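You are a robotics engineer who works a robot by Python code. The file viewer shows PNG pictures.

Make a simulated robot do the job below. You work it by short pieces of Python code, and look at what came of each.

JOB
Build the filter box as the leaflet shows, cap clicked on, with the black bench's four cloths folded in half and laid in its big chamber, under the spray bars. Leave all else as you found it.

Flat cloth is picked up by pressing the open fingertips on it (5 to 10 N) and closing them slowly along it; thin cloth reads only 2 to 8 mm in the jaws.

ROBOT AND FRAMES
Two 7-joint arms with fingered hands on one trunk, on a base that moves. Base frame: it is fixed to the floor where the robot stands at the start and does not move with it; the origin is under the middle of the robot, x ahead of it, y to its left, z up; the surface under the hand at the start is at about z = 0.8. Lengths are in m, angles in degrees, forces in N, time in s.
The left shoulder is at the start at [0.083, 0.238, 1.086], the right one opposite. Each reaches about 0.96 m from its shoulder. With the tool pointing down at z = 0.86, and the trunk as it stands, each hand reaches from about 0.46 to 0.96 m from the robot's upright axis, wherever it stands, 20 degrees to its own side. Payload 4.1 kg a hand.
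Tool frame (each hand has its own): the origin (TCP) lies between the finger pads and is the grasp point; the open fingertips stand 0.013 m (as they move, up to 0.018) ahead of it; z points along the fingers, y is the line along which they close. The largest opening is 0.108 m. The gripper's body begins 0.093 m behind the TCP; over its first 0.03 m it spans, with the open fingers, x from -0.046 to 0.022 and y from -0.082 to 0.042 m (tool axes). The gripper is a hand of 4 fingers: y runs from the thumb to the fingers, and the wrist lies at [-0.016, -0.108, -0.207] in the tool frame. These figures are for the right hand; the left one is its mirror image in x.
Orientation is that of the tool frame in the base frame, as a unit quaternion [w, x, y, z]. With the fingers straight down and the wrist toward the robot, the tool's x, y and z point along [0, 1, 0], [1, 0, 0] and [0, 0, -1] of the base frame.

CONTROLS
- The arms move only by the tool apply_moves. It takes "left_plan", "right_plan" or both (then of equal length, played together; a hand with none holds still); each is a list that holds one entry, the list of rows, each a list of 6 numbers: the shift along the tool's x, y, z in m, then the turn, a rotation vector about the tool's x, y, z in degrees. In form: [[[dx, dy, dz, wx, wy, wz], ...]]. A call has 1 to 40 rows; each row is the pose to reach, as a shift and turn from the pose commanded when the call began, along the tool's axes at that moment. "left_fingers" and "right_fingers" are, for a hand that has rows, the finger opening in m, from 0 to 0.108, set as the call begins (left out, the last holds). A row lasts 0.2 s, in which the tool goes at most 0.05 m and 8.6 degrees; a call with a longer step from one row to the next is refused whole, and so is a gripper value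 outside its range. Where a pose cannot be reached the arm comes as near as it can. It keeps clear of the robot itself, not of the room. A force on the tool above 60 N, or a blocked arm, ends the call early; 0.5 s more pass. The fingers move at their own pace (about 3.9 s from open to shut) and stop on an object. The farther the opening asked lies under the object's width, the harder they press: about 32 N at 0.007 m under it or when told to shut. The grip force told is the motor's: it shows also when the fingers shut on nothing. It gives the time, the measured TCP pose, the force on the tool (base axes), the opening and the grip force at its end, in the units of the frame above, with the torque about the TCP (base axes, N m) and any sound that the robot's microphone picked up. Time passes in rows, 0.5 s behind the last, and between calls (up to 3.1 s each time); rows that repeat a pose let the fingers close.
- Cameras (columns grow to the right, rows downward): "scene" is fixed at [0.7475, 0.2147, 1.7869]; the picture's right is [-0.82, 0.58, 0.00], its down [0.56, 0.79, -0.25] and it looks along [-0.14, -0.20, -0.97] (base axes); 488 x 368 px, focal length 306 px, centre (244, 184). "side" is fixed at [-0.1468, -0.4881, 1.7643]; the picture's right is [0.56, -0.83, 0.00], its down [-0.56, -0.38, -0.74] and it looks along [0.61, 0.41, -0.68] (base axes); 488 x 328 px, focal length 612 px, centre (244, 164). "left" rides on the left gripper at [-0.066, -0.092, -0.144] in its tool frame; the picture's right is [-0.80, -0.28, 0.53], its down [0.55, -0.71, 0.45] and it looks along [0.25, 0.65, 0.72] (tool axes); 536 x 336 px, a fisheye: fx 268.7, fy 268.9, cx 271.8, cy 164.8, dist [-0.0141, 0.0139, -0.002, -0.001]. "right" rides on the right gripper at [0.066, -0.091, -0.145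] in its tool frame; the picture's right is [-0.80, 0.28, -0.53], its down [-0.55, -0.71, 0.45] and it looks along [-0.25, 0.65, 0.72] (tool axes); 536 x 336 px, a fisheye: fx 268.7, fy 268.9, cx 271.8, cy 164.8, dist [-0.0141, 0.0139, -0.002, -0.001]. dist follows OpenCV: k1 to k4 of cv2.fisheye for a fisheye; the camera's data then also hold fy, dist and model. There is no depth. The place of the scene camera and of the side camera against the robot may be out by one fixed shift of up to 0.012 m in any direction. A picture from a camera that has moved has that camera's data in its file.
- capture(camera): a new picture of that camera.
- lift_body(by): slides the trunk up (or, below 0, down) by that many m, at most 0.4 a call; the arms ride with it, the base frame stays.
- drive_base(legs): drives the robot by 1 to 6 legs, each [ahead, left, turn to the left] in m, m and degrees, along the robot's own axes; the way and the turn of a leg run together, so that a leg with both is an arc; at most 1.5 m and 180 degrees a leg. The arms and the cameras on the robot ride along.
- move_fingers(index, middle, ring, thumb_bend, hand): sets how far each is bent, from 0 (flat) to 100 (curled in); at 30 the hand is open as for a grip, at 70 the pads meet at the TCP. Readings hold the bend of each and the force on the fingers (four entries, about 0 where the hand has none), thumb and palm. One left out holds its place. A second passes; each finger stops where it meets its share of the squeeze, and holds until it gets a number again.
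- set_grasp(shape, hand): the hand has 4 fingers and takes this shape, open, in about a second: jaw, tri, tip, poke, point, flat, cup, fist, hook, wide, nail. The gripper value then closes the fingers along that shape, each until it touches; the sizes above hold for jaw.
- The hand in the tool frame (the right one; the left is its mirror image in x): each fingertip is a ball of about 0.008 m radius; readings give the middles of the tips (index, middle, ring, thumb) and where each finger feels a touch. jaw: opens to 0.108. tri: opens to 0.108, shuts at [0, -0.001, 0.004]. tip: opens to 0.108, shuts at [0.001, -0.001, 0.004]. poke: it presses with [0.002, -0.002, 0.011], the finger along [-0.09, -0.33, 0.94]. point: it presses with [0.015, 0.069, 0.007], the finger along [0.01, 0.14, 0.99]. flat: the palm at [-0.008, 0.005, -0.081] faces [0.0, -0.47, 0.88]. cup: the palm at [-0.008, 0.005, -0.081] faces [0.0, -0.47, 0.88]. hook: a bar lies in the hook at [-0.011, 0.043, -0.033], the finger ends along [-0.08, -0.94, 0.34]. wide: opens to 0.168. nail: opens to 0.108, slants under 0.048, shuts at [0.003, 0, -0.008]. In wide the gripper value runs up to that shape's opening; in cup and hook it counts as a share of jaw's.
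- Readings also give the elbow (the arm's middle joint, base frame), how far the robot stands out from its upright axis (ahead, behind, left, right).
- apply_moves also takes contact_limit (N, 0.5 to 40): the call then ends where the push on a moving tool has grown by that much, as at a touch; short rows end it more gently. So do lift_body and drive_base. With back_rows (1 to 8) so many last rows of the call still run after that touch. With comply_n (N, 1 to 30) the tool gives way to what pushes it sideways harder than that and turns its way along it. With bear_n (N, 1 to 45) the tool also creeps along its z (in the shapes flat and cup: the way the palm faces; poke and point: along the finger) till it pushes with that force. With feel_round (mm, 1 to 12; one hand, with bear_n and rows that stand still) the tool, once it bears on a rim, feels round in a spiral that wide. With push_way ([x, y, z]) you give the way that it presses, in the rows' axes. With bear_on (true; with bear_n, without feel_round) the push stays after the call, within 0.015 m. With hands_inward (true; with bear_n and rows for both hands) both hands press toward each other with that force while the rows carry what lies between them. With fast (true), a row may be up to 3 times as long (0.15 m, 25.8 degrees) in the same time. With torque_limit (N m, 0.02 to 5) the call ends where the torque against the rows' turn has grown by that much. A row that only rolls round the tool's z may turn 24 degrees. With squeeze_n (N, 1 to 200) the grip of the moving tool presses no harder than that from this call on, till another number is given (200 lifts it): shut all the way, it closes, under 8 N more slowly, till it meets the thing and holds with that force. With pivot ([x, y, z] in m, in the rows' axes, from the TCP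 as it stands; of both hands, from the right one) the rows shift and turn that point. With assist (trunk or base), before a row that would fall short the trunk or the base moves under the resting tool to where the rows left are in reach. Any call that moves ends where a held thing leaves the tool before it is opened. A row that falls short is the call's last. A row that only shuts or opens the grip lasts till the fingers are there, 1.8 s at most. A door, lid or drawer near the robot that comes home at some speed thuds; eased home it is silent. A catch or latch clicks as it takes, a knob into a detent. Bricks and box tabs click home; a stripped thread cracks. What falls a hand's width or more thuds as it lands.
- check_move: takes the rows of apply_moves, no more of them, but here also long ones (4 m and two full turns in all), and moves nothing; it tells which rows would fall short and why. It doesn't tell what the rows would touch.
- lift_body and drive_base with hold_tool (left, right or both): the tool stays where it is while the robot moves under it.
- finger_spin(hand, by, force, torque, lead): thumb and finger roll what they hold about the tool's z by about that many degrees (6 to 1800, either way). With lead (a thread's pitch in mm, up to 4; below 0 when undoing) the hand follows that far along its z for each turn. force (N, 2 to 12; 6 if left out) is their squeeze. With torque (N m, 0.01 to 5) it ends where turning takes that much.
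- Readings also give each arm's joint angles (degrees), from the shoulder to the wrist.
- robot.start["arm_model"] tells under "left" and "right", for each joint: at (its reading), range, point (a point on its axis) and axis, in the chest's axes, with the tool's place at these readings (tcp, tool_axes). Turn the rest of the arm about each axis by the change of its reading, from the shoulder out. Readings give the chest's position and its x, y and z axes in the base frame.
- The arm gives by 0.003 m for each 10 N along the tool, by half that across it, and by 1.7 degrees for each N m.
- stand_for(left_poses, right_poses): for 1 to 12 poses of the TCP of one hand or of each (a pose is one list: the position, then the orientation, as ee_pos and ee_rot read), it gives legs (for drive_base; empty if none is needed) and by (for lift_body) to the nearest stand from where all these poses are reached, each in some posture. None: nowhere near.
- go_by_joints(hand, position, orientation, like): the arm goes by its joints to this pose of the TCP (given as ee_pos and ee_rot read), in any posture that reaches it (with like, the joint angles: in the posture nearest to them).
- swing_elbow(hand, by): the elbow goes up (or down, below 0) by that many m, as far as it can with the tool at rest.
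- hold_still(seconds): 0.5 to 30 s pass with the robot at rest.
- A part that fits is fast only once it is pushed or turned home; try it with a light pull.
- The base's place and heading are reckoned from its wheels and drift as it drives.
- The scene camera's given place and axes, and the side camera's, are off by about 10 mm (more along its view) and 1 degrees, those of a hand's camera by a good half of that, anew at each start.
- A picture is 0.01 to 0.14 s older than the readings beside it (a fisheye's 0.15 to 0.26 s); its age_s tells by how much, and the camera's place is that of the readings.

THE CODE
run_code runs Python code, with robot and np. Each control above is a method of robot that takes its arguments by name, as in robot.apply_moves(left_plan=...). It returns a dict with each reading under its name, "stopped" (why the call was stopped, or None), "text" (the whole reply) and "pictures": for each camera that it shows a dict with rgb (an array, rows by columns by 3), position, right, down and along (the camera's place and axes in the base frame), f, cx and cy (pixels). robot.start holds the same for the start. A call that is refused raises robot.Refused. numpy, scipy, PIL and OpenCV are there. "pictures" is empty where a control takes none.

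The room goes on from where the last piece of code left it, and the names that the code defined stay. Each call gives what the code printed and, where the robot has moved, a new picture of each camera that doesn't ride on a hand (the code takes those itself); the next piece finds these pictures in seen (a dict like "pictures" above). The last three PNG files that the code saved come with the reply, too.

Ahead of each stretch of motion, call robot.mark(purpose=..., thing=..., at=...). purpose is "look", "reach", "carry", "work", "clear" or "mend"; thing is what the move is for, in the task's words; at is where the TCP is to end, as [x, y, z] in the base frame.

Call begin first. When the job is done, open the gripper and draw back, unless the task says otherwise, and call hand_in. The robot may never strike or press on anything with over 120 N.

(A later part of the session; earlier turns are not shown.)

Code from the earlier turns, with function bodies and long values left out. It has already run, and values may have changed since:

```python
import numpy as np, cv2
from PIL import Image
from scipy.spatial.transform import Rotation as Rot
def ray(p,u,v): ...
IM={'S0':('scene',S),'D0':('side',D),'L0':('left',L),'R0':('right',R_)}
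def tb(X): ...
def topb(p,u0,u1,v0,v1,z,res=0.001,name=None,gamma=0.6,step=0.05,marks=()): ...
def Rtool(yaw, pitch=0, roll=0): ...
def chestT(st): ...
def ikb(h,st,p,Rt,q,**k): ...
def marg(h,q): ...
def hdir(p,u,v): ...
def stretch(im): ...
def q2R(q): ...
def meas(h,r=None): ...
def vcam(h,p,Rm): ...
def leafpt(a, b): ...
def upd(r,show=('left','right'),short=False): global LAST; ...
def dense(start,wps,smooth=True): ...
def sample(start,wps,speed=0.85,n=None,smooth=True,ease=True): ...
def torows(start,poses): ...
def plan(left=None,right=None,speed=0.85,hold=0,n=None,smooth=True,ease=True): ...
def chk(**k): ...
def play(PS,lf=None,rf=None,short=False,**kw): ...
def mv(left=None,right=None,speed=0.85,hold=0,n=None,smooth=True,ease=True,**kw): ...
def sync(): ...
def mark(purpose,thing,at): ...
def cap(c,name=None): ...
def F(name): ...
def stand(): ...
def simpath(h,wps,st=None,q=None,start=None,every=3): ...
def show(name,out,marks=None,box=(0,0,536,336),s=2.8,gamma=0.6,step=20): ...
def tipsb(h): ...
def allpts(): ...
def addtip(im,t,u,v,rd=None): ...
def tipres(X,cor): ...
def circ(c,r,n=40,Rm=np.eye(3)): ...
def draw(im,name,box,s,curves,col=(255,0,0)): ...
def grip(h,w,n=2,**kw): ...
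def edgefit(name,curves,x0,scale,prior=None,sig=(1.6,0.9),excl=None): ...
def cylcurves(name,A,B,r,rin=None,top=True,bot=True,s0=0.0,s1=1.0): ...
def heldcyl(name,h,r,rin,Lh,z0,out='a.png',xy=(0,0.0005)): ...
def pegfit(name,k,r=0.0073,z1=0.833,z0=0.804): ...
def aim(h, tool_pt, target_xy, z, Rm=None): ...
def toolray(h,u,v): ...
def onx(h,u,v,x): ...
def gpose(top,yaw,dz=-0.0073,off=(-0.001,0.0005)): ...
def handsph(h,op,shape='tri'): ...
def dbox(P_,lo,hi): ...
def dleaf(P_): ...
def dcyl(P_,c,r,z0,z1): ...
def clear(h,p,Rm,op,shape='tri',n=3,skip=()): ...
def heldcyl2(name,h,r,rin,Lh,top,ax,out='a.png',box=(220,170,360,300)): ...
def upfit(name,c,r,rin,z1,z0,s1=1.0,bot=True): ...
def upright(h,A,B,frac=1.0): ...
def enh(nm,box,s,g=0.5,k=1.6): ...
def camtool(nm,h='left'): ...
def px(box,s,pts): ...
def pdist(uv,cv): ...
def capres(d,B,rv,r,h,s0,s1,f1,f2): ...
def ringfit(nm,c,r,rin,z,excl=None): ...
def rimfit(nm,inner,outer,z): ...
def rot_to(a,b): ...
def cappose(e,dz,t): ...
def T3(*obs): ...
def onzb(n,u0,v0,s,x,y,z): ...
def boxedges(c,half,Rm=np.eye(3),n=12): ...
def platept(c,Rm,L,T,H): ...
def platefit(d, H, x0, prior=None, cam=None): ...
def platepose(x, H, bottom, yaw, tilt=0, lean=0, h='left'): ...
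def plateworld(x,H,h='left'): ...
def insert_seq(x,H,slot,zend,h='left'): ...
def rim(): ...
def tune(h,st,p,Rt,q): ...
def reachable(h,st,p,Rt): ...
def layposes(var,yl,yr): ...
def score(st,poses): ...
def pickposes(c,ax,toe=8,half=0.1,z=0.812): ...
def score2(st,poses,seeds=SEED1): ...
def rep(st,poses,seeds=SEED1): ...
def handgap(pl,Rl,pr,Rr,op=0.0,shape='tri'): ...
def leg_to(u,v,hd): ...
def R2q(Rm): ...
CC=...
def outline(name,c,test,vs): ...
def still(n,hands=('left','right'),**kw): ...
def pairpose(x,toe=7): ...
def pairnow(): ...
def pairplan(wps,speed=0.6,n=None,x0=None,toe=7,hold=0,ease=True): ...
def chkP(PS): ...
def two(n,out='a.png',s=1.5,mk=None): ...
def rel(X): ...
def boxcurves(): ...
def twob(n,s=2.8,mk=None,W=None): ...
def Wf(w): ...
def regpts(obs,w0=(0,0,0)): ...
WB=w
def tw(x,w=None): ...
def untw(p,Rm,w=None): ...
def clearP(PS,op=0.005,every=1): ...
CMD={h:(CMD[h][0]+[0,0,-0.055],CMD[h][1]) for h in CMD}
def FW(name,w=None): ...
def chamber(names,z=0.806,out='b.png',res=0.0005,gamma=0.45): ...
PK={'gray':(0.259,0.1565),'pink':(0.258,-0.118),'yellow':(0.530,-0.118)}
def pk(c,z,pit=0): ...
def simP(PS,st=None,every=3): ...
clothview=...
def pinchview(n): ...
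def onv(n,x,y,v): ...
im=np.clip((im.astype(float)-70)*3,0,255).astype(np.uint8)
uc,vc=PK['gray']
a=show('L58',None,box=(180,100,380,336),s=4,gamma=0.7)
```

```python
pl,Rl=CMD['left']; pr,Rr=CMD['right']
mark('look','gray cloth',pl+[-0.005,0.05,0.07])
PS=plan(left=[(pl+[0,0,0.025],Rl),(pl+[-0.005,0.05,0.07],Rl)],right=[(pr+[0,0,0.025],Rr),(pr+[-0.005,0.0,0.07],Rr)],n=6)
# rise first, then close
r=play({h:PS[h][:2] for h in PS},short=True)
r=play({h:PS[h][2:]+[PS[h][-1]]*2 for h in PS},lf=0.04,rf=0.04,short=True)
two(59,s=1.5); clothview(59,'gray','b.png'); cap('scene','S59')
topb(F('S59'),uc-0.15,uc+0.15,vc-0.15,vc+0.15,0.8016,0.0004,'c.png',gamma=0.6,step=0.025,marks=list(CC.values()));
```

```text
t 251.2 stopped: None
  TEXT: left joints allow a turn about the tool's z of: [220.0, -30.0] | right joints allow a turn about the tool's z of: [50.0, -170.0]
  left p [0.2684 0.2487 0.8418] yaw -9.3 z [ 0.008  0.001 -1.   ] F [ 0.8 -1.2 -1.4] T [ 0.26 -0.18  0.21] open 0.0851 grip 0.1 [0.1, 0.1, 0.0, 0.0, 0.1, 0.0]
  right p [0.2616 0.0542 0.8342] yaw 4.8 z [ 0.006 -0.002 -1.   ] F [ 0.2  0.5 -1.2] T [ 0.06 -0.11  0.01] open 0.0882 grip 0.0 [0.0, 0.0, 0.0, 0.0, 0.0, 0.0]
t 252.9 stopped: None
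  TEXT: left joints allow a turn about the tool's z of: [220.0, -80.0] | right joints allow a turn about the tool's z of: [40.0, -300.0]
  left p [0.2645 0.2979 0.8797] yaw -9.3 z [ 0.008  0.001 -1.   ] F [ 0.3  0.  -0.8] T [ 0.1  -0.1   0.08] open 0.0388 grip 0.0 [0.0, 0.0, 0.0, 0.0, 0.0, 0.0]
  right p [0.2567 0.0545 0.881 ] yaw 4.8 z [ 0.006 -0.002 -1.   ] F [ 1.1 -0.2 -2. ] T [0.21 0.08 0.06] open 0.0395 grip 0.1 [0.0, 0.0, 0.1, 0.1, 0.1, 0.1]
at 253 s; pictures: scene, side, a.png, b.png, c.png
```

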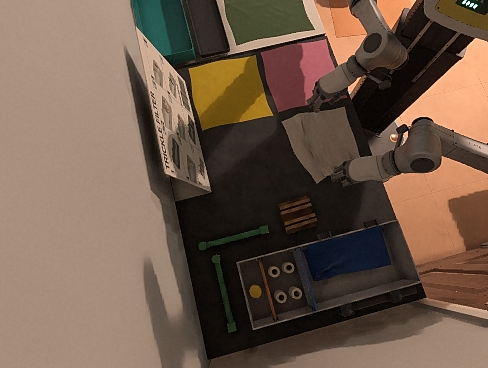

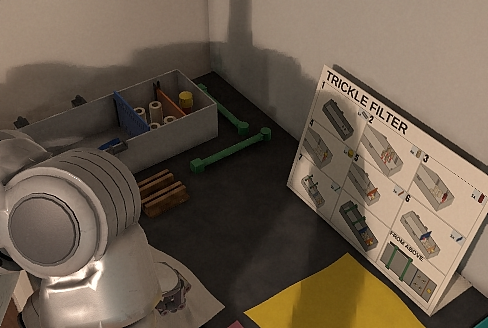

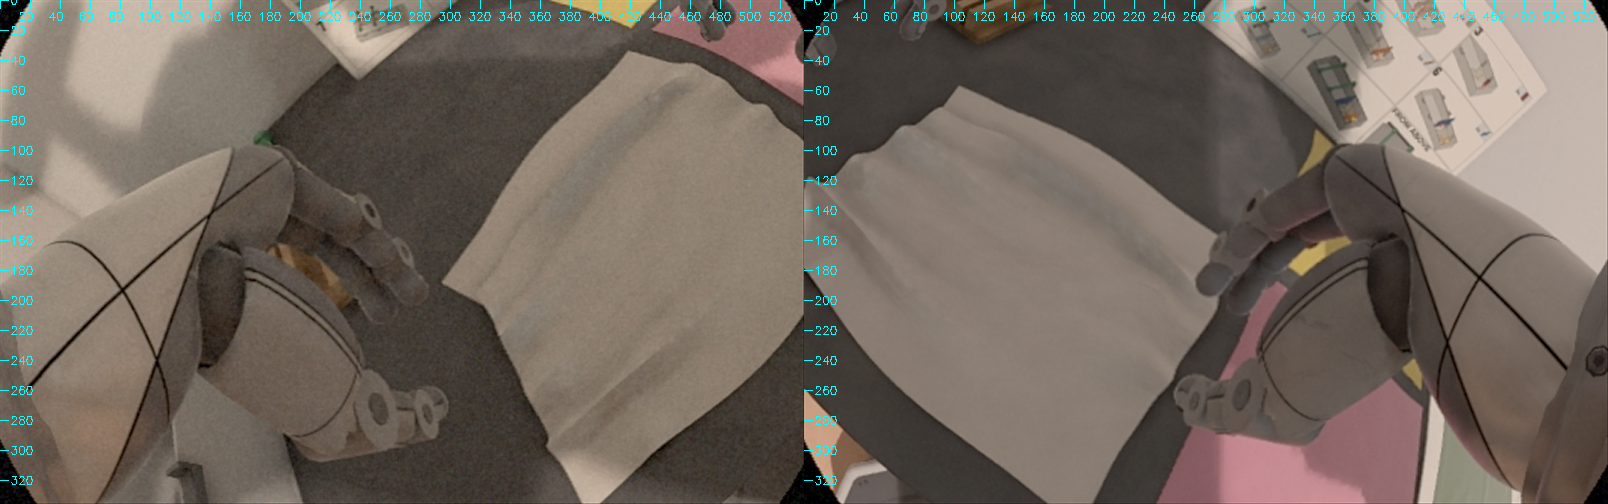

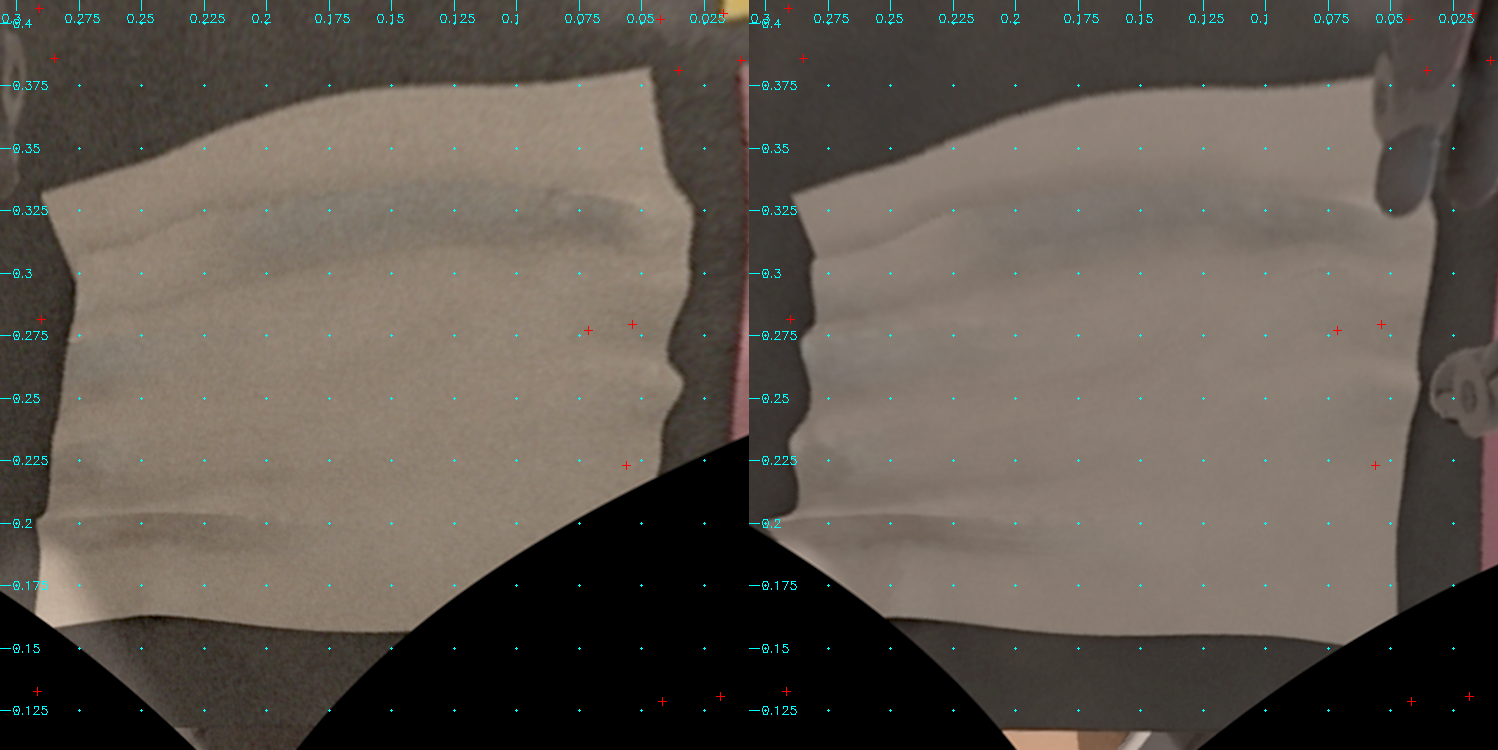

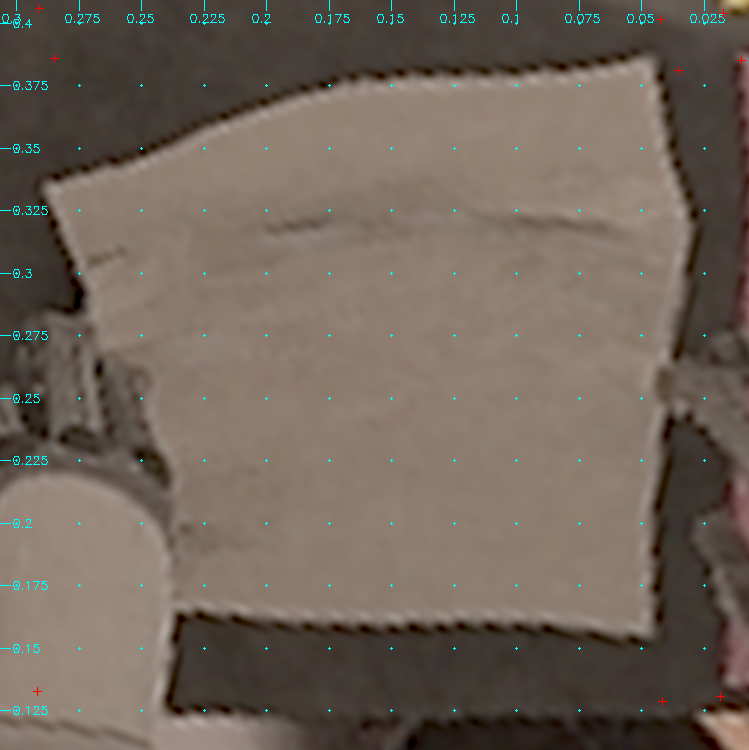

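```python
def capavg(c,name,n=6):
    ps=[robot.capture(camera=c)['pictures'][c] for _ in range(n)]; p=dict(ps[-1]); p['rgb']=np.mean([q['rgb'].astype(float) for q in ps],0).round().astype(np.uint8); IM[name]=(c,p); return p
capavg('left','L59'); capavg('right','R59')
def stretch(im,lo=None,hi=None):
    f=im.astype(float); lo=np.percentile(f,2) if lo is None else lo; hi=np.percentile(f,99.5) if hi is None else hi
    return np.clip((f-lo)/(hi-lo)*255,0,255).astype(np.uint8)
a=show('R59',None,box=(0,45,150,165),s=8,gamma=1); Image.fromarray(stretch(a,40,130)).save('a.png')
a=show('L59',None,box=(280,150,450,336),s=5.5,gamma=1); Image.fromarray(stretch(a,40,140)).save('b.png')
a=show('L59',None,box=(406,20,536,120),s=8,gamma=1); Image.fromarray(stretch(a,40,140)).save('c.png')
```

```text
at 253 s; pictures: a.png, b.png, c.png
```

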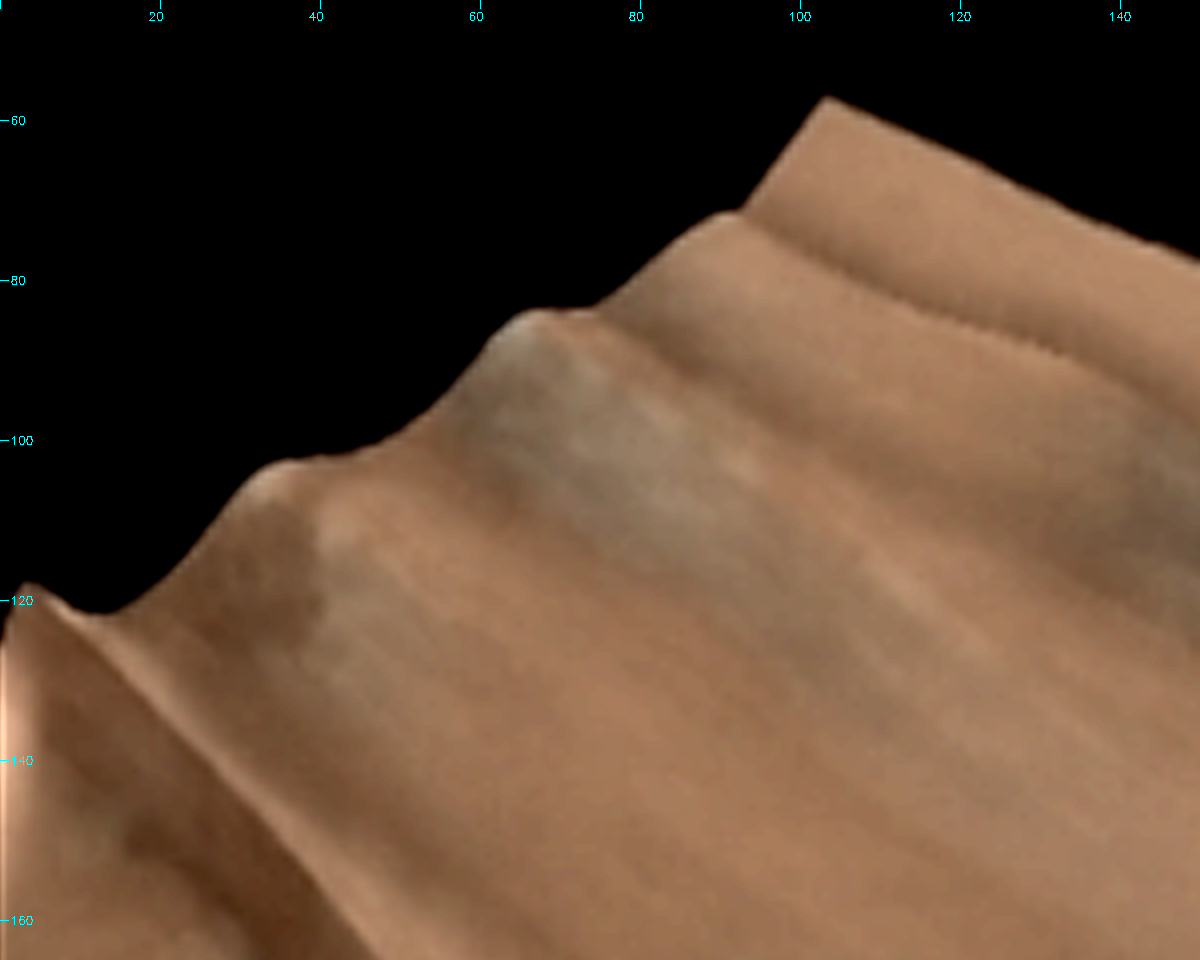

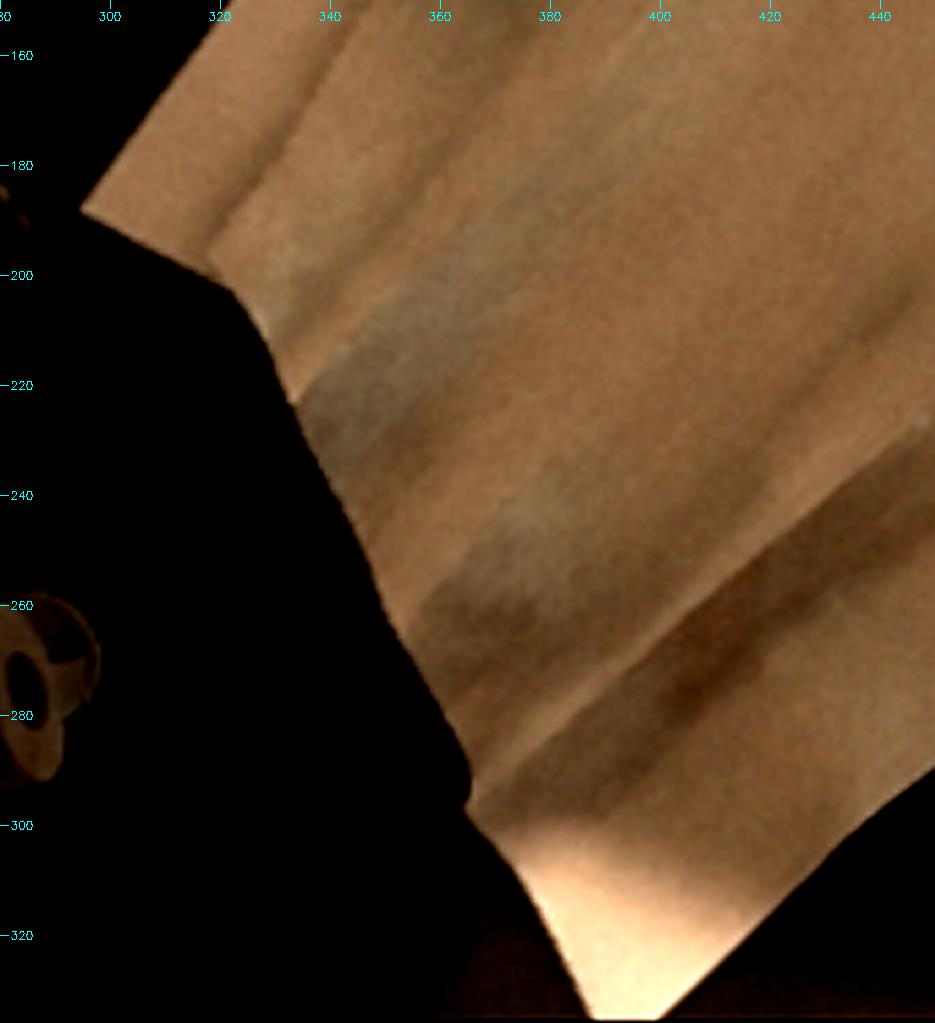

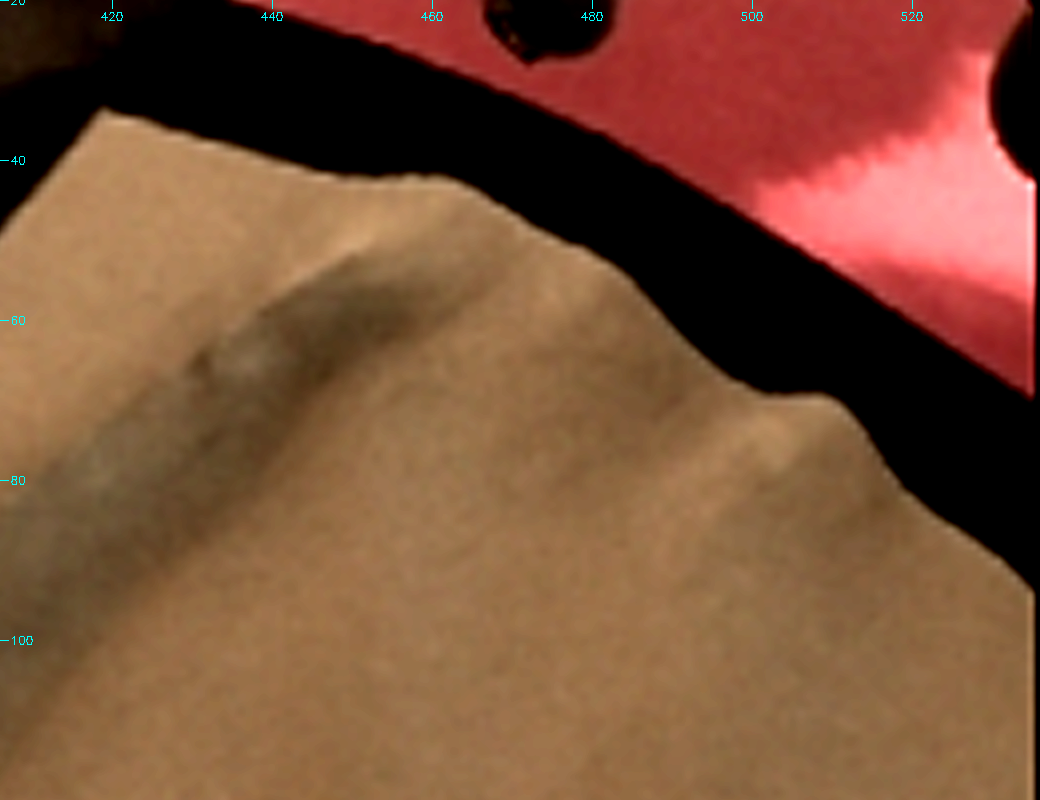

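```python
def od(p,Rm,w=None):
    w=WB if w is None else w
    return Wf(w)(np.asarray(p,float)),Rot.from_euler('z',w[2],degrees=True).as_matrix()@Rm
def tipsat(xy,z,Rm,op=0.034):
    t=np.array([0,op/2+0.008,0.004]); return od(np.array([*xy,z])-Rm@t,Rm)
zt=0.8016+0.008
A={'left':tipsat((0.3265,0.2585),zt+0.004,Rtool(3,-12)),'right':tipsat((0.363,0.068),zt+0.004,Rtool(8,-12))}
B={'left':tipsat((0.413,0.257),zt+0.004,Rtool(-11,-12)),'right':tipsat((0.400,0.066),zt+0.004,Rtool(7,-12))}
print(handgap(*A['left'],*A['right']),handgap(*B['left'],*B['right']))
up=lambda P,dz:(P[0]+[0,0,dz],P[1])
PS=plan(left=[up(A['left'],0.025),A['left']],right=[up(A['right'],0.025),A['right']],speed=0.7); r=chkP(PS)
if 'every row' in r['text']:
    mark('mend','gray cloth',B['left'][0])
    r=play(PS,lf=0.034,rf=0.034,short=True)
    r=still(3,bear_n=4,short=True)
    two(60); clothview(60,'gray','b.png')
```

```text
(np.float64(0.0229), 'cam', 'cam') (np.float64(0.0394), 'cam', 'cam')
6 rows: every row is in reach
left 
t 254.6 stopped: None
  TEXT: left joints allow a turn about the tool's z of: [100.0, -30.0] | right joints allow a turn about the tool's z of: [40.0, -100.0]
  left p [0.3105 0.252  0.8197] yaw 2.6 z [-0.213 -0.012 -0.977] F [0.4 1.4 1. ] T [-0.17  0.08  0.  ] open 0.0331 grip 0.0 [0.0, 0.0, 0.0, 0.1, 0.0, 0.0]
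  right p [0.3451 0.0571 0.8196] yaw 7.6 z [-0.208 -0.026 -0.978] F [-1.  -0.7  2.5] T [ 0.33 -0.09  0.13] open 0.0353 grip 0.0 [0.0, 0.0, 0.0, 0.1, 0.1, 0.0]
t 255.3 stopped: None
  TEXT: left joints allow a turn about the tool's z of: [100.0, -30.0] | right joints allow a turn about the tool's z of: [40.0, -100.0]
  left p [0.3099 0.2518 0.8186] yaw 2.5 z [-0.211 -0.013 -0.977] F [0.8 1.  1.9] T [-0.14  0.04 -0.07] open 0.0331 grip 0.2 [0.0, 0.1, 0.0, 0.0, 0.0, 0.0]
  right p [0.3449 0.0569 0.8194] yaw 7.5 z [-0.207 -0.024 -0.978] F [0.1 0.  1.9] T [ 0.3  -0.03  0.15] open 0.0353 grip 0.0 [0.0, 0.0, 0.0, 0.0, 0.1, 0.1]
at 255 s; pictures: scene, side, a.png, b.png
```

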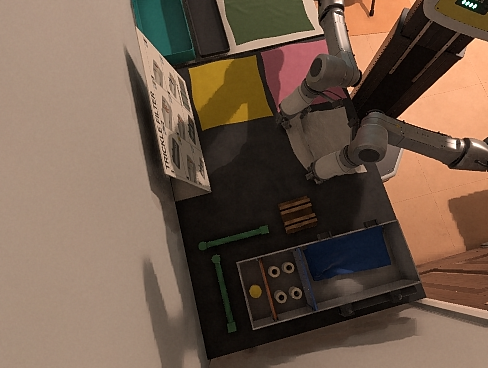

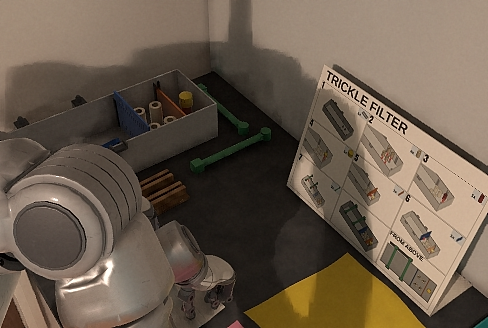

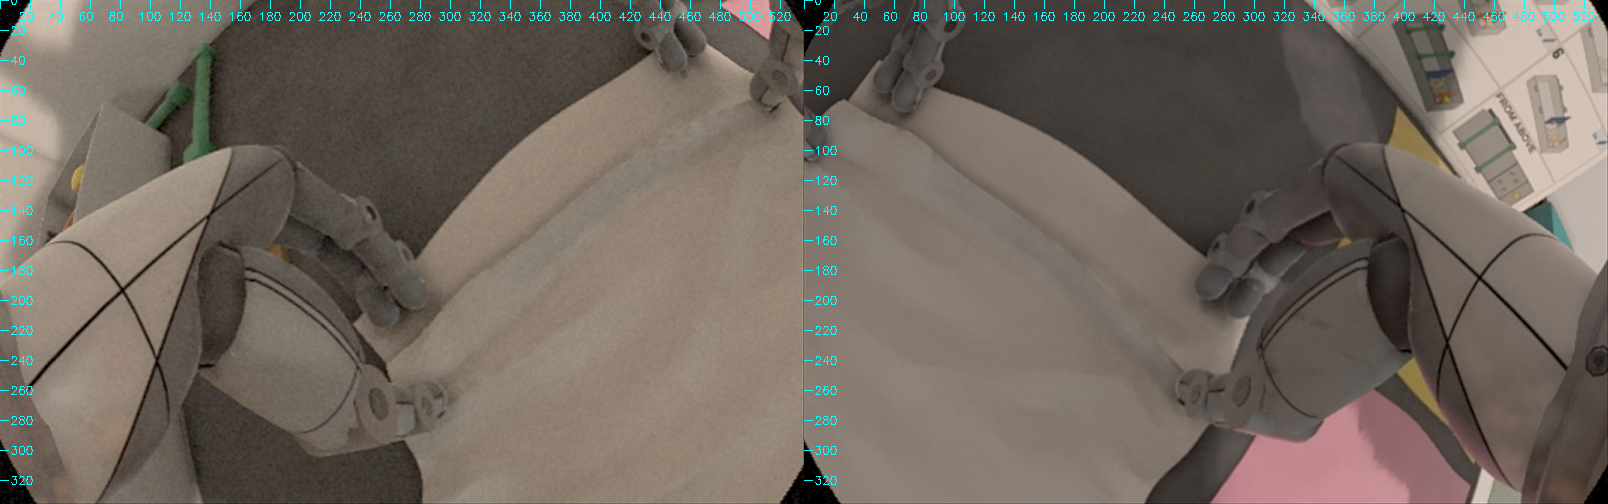

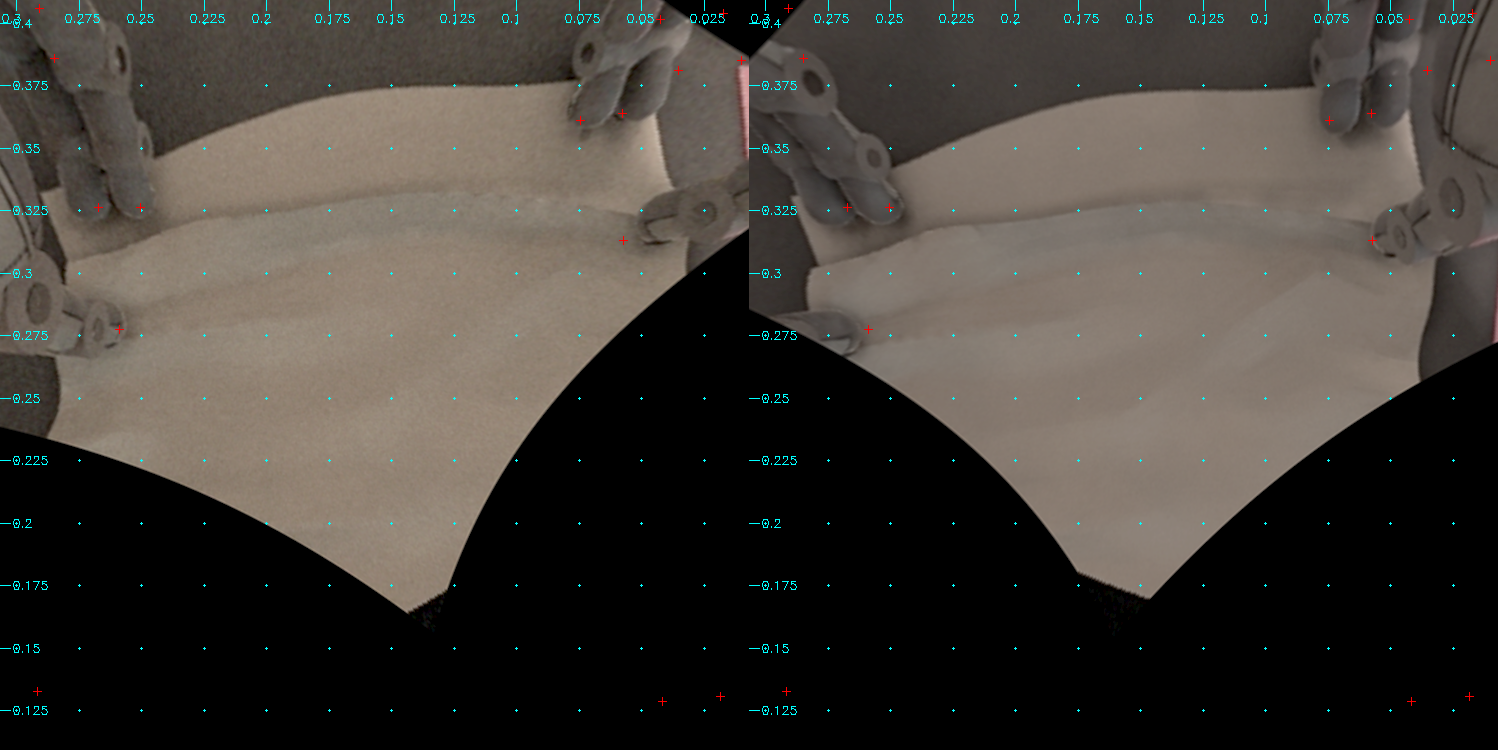

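```python
B2={h:(np.r_[B[h][0][:2],CMD[h][0][2]],B[h][1]) for h in B}
PS=plan(left=[B2['left']],right=[B2['right']],n=8); PS={h:[CMD[h]]*2+PS[h] for h in PS}
r=play(PS,bear_n=5.5,short=True)
two(61); cap('scene','S61')
topb(F('S61'),uc-0.13,uc+0.17,vc-0.15,vc+0.15,0.8016,0.0004,'c.png',gamma=0.6,step=0.025,marks=list(CC.values()));
PK['gray']=(0.282,0.16); clothview(61,'gray','b.png')
```

```text
t 258.0 stopped: None
  TEXT: left joints allow a turn about the tool's z of: [50.0, -30.0] | right joints allow a turn about the tool's z of: [40.0, -90.0]
  left p [0.3916 0.2548 0.8179] yaw -11.3 z [-0.198  0.04  -0.979] F [-10.4   1.8  16.4] T [-0.34 -0.    0.06] open 0.0331 grip 0.1 [0.0, 0.0, 0.1, 0.0, 0.0, 0.0]
  right p [0.3759 0.0573 0.8182] yaw 6.8 z [-0.206 -0.024 -0.978] F [-9.3 -1.5 12.5] T [ 0.13 -0.32  0.04] open 0.0342 grip 0.1 [0.1, 0.0, 0.0, 0.0, 0.0, 0.1]
at 258 s; pictures: scene, side, a.png, c.png, b.png
```

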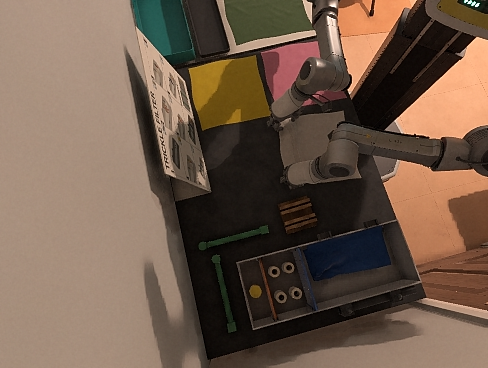

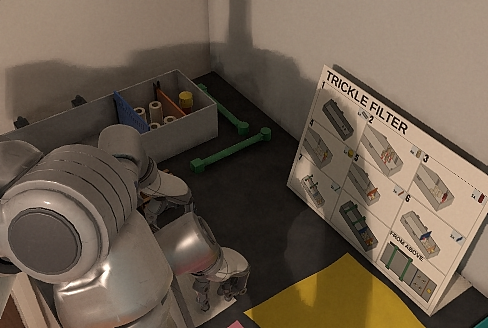

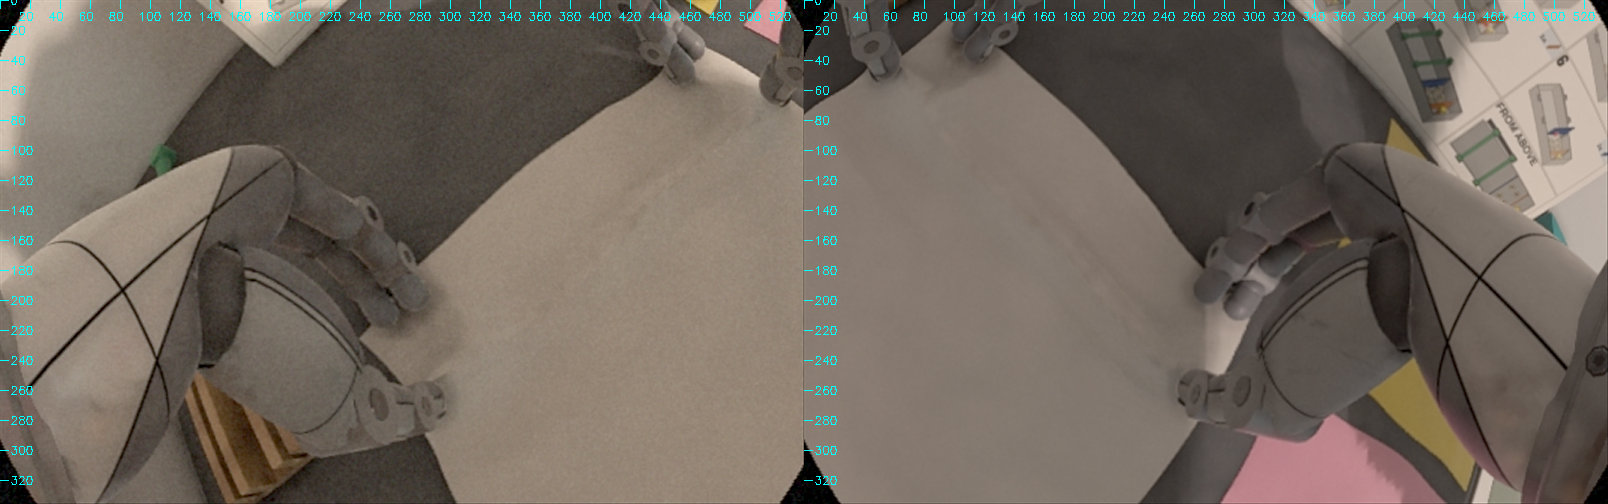

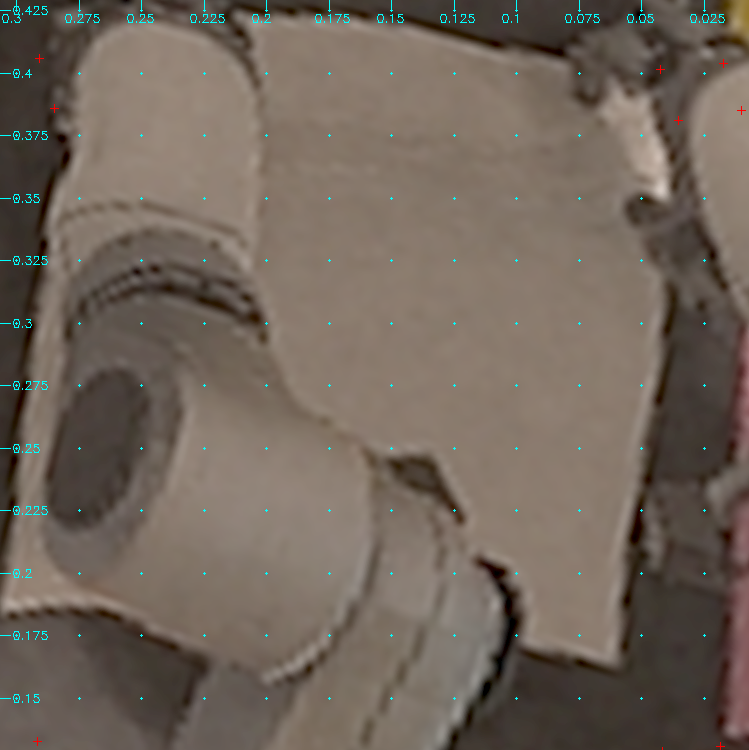

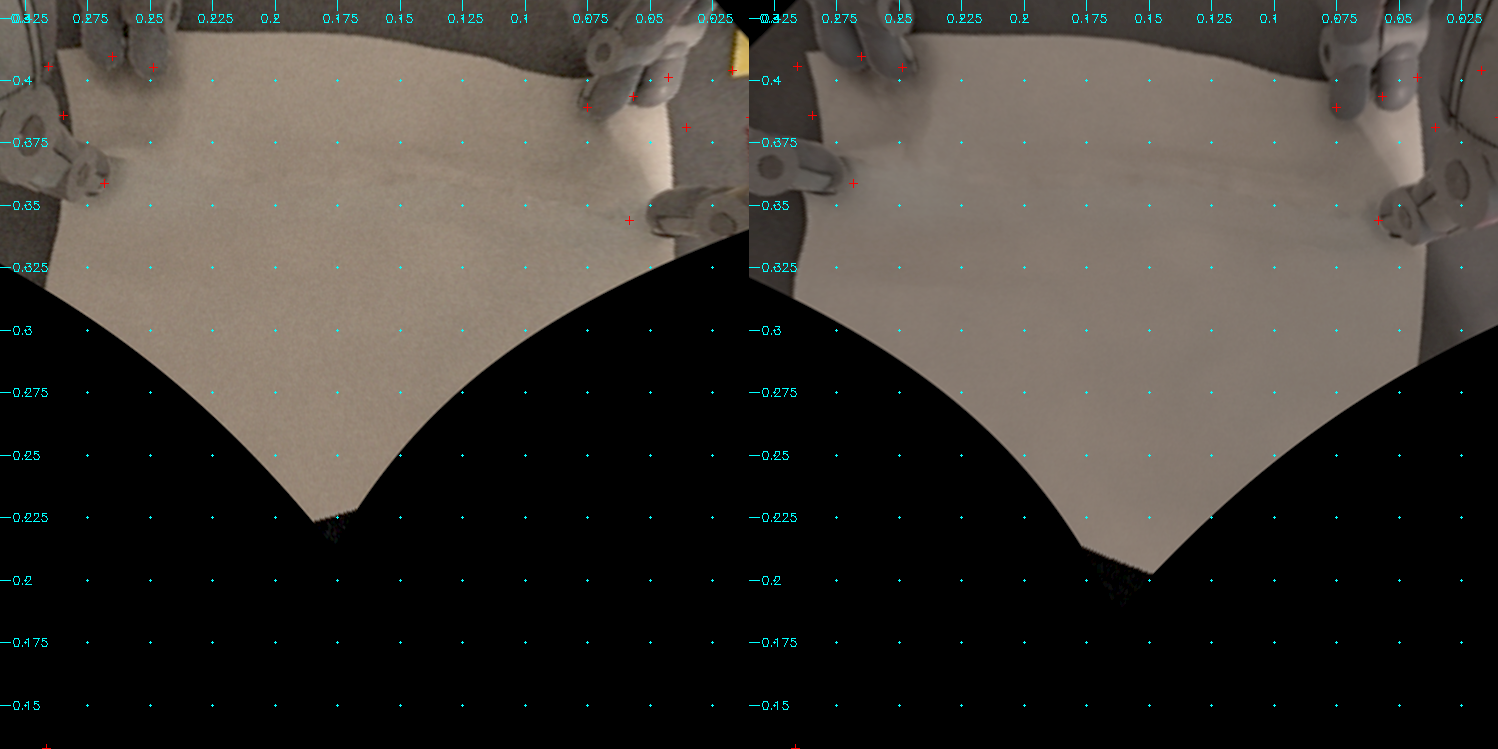

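```python
PK['gray']=(0.298,0.1675)
pg=lambda z:(0.298,0.1675,z,-5.2,0,0.0965)
T={h:pairpose(tw(pg(0.8185)))[h] for h in ('left','right')}
PS=plan(left=[up(CMD['left'],0.022),up(T['left'],0.02),T['left']],right=[up(CMD['right'],0.022),up(T['right'],0.02),T['right']],n=7); r=chkP(PS)
mark('reach','gray cloth',T['left'][0])
r=play({h:PS[h][:1] for h in PS},short=True)
r=play({h:PS[h][1:] for h in PS},lf=0.05,rf=0.05)
two(62); clothview(62,'gray','b.png'); cap('scene','S62'); topb(F('S62'),0.148,0.448,0.0175,0.3175,0.8016,0.0004,'c.png',gamma=0.6,step=0.025);
```

```text
7 rows: every row is in reach
left 
t 259.0 stopped: None
  TEXT: left joints allow a turn about the tool's z of: [50.0, -30.0] | right joints allow a turn about the tool's z of: [40.0, -330.0]
  left p [0.395  0.2541 0.8234] yaw -11.3 z [-0.207  0.042 -0.978] F [ 1.5  0.3 -2.2] T [-0.02  0.09  0.1 ] open 0.0483 grip 0.2 [0.0, 0.0, 0.1, 0.0, 0.0, 0.0]
  right p [0.3806 0.0559 0.827 ] yaw 6.6 z [-0.209 -0.026 -0.978] F [-0.5  0.2 -1.4] T [ 0.12 -0.16  0.13] open 0.0399 grip 0.0 [0.0, 0.0, 0.1, 0.0, 0.0, 0.1]
t 260.9 stopped: None
  TEXT: left joints allow a turn about the tool's z of: [110.0, -30.0] | right joints allow a turn about the tool's z of: [50.0, -160.0]
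  left p [0.3179 0.2578 0.8134] yaw -13.0 z [ 0.001  0.004 -1.   ] F [1.3 1.4 0.9] T [-0.28 -0.14 -0.08] open 0.0486 grip 0.0 [0.0, 0.0, 0.0, 0.1, 0.0, 0.0]
    q [38.7, 12.2, -79.4, 92.7, 22.0, -51.8, 28.5] elbow [-0.101  0.417  1.053] tips [[-0.0095, 0.0321, 0.0051], [0.0095, 0.033, 0.0036], [0.0269, -0.0062, -0.0592], [0.0037, -0.0328, 0.003]] chest z 1.3461
  right p [0.2999 0.0653 0.8142] yaw 0.9 z [ 0.006 -0.002 -1.   ] F [ 0.7 -0.1  3. ] T [-0.    0.15  0.1 ] open 0.0498 grip 0.0 [0.0, 0.1, 0.0, 0.0, 0.1, 0.0]
    q [-27.3, 16.6, -35.6, 122.9, -38.2, -85.8, 82.3] elbow [ 0.094 -0.274  1.006] tips [[0.0094, 0.0333, 0.0041], [-0.009, 0.033, 0.0039], [-0.0268, -0.008, -0.0592], [-0.0024, -0.0328, 0.0025]] chest z 1.3461
at 261 s; pictures: scene, side, a.png, b.png, c.png
```

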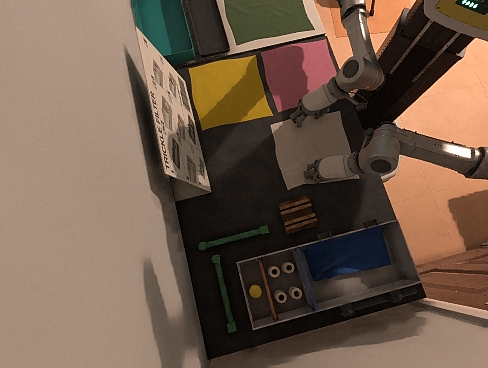

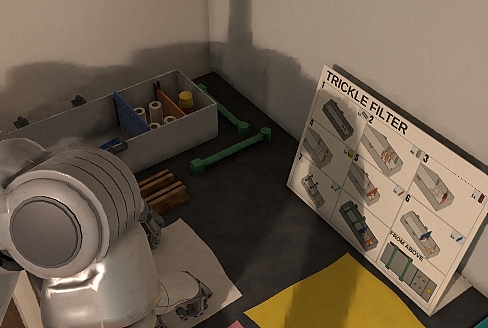

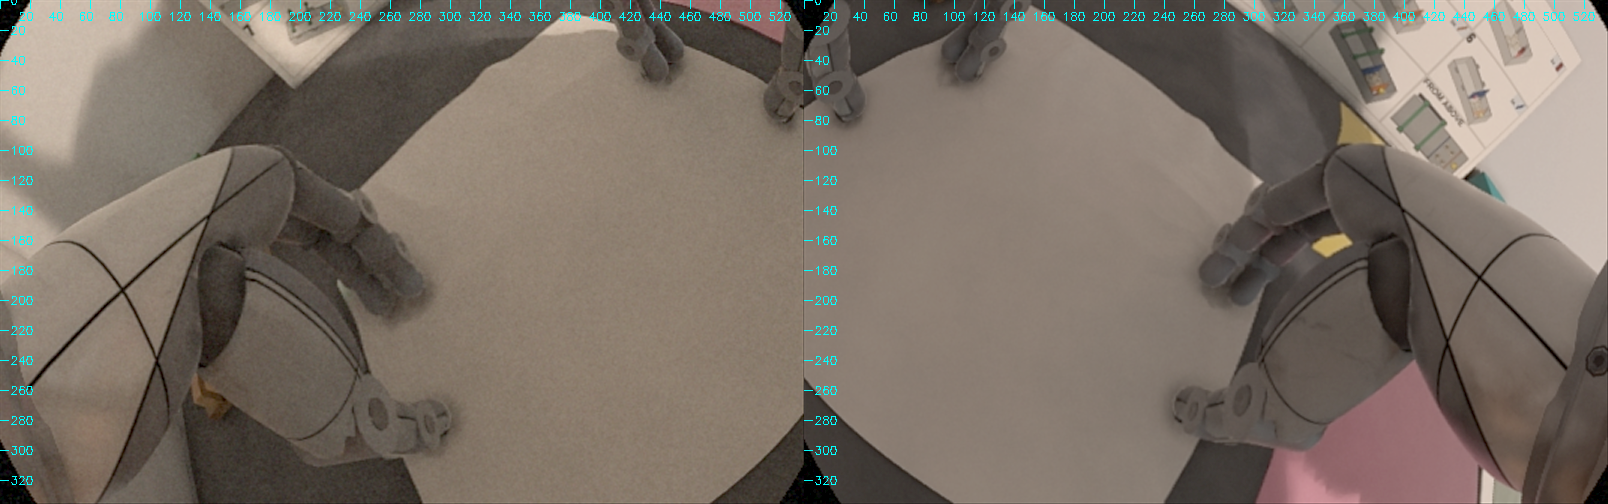

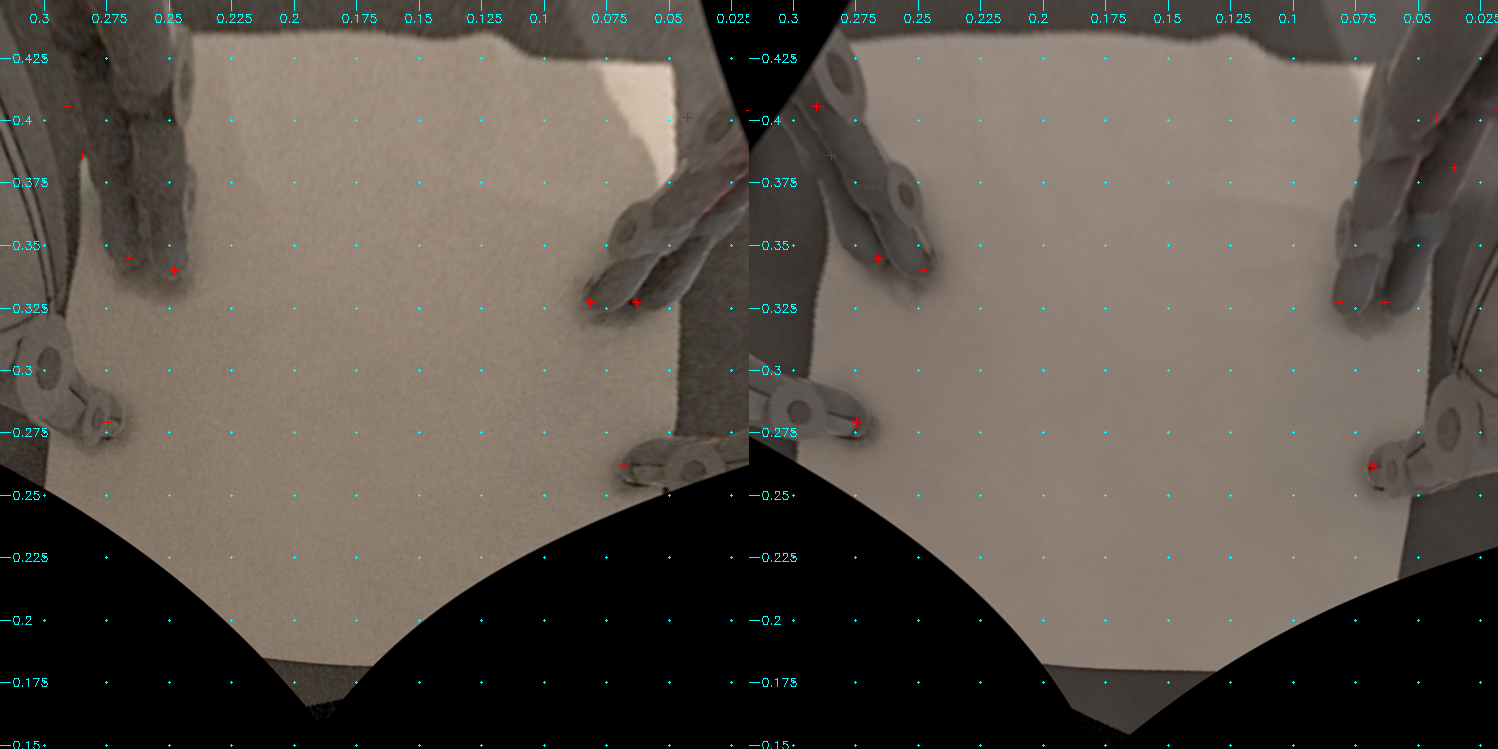

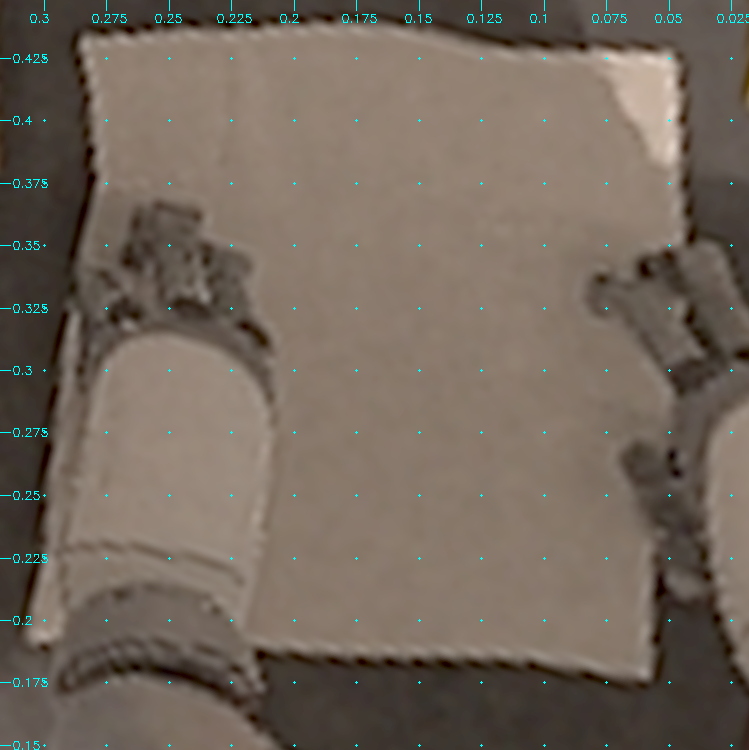

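```python
sync()
pl,Rl=CMD['left']; pr,Rr=CMD['right']
PS={'left':[(pl+[0.0005,0,0.003],Rl),(pl+[0.002,0,0.002],Rl)],'right':[(pr+[0.001,0,0.004],Rr),(pr+[0.005,0,0.002],Rr)]}
r=play(PS,short=True)
mark('work','gray cloth',CMD['left'][0]-[0,0,0.003])
r=still(4,bear_n=6.5,short=True)
r=still(7,bear_n=6.5,lf=0.0,rf=0.0,squeeze_n=7.5)
pinchview(63)
```

```text
t 261.7 stopped: None
  TEXT: left joints allow a turn about the tool's z of: [110.0, -30.0] | right joints allow a turn about the tool's z of: [50.0, -160.0]
  left p [0.3201 0.2576 0.8137] yaw -13.0 z [ 0.004  0.002 -1.   ] F [ 0.8  1.  -2.3] T [-0.28 -0.08 -0.08] open 0.0498 grip 0.0 [0.0, 0.0, 0.0, 0.0, 0.0, 0.0]
  right p [0.305  0.0651 0.8155] yaw 0.9 z [ 0.002 -0.001 -1.   ] F [-1.1 -0.4  0.1] T [ 0.22 -0.    0.06] open 0.0498 grip 0.0 [0.0, 0.0, 0.1, 0.1, 0.0, 0.0]
t 263.0 stopped: None
  TEXT: left joints allow a turn about the tool's z of: [110.0, -30.0] | right joints allow a turn about the tool's z of: [50.0, -170.0]
  left p [0.3207 0.2577 0.8129] yaw -13.0 z [ 0.004  0.005 -1.   ] F [0.7 1.6 6.3] T [-0.2  -0.06  0.  ] open 0.0505 grip 0.0 [0.0, 0.0, 0.0, 0.0, 0.0, 0.1]
  right p [0.3049 0.0653 0.8138] yaw 0.9 z [ 0.006 -0.002 -1.   ] F [ 0.6 -2.2  8.1] T [0.25 0.18 0.18] open 0.0505 grip 0.1 [0.1, 0.0, 0.1, 0.0, 0.0, 0.0]
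t 266.2 stopped: stopped in row 1 (left hand): the held thing left the tool; the commanded pose is now the measured one
  TEXT: left joints allow a turn about the tool's z of: [110.0, -30.0] | right joints allow a turn about the tool's z of: [50.0, -160.0] | stopped in row 1 (left hand): the held thing left the tool; the commanded pose is now the measured one
  left p [0.3226 0.2575 0.8135] yaw -12.8 z [ 0.016 -0.    -1.   ] F [0.5 1.8 3. ] T [-0.14 -0.03 -0.05] open 0.0114 grip 0.2 [0.1, 0.0, 0.1, 0.1, 0.5, 0.0]
    q [38.4, 11.9, -79.0, 92.1, 21.6, -50.8, 28.3] elbow [-0.101  0.415  1.051] tips [[-0.0089, 0.0249, 0.0044], [0.0087, 0.0044, 0.0054], [0.027, -0.008, -0.0602], [-0.0006, -0.0136, 0.0044]] chest z 1.3459
  right p [0.3048 0.0662 0.8134] yaw 0.9 z [ 0.003  0.001 -1.   ] F [0.6 0.1 2.9] T [0.14 0.23 0.05] open 0.0125 grip 7.6 [0.0, 0.1, 0.0, 0.1, 0.0, 0.0]
    q [-27.0, 16.5, -34.8, 122.8, -37.5, -85.6, 81.7] elbow [ 0.095 -0.272  1.005] tips [[0.0089, 0.0047, 0.0029], [-0.0099, 0.0071, 0.0017], [-0.0273, -0.0038, -0.0715], [-0.0001, -0.0141, 0.0012]] chest z 1.3459
at 266 s; pictures: scene, side, a.png, b.png
```

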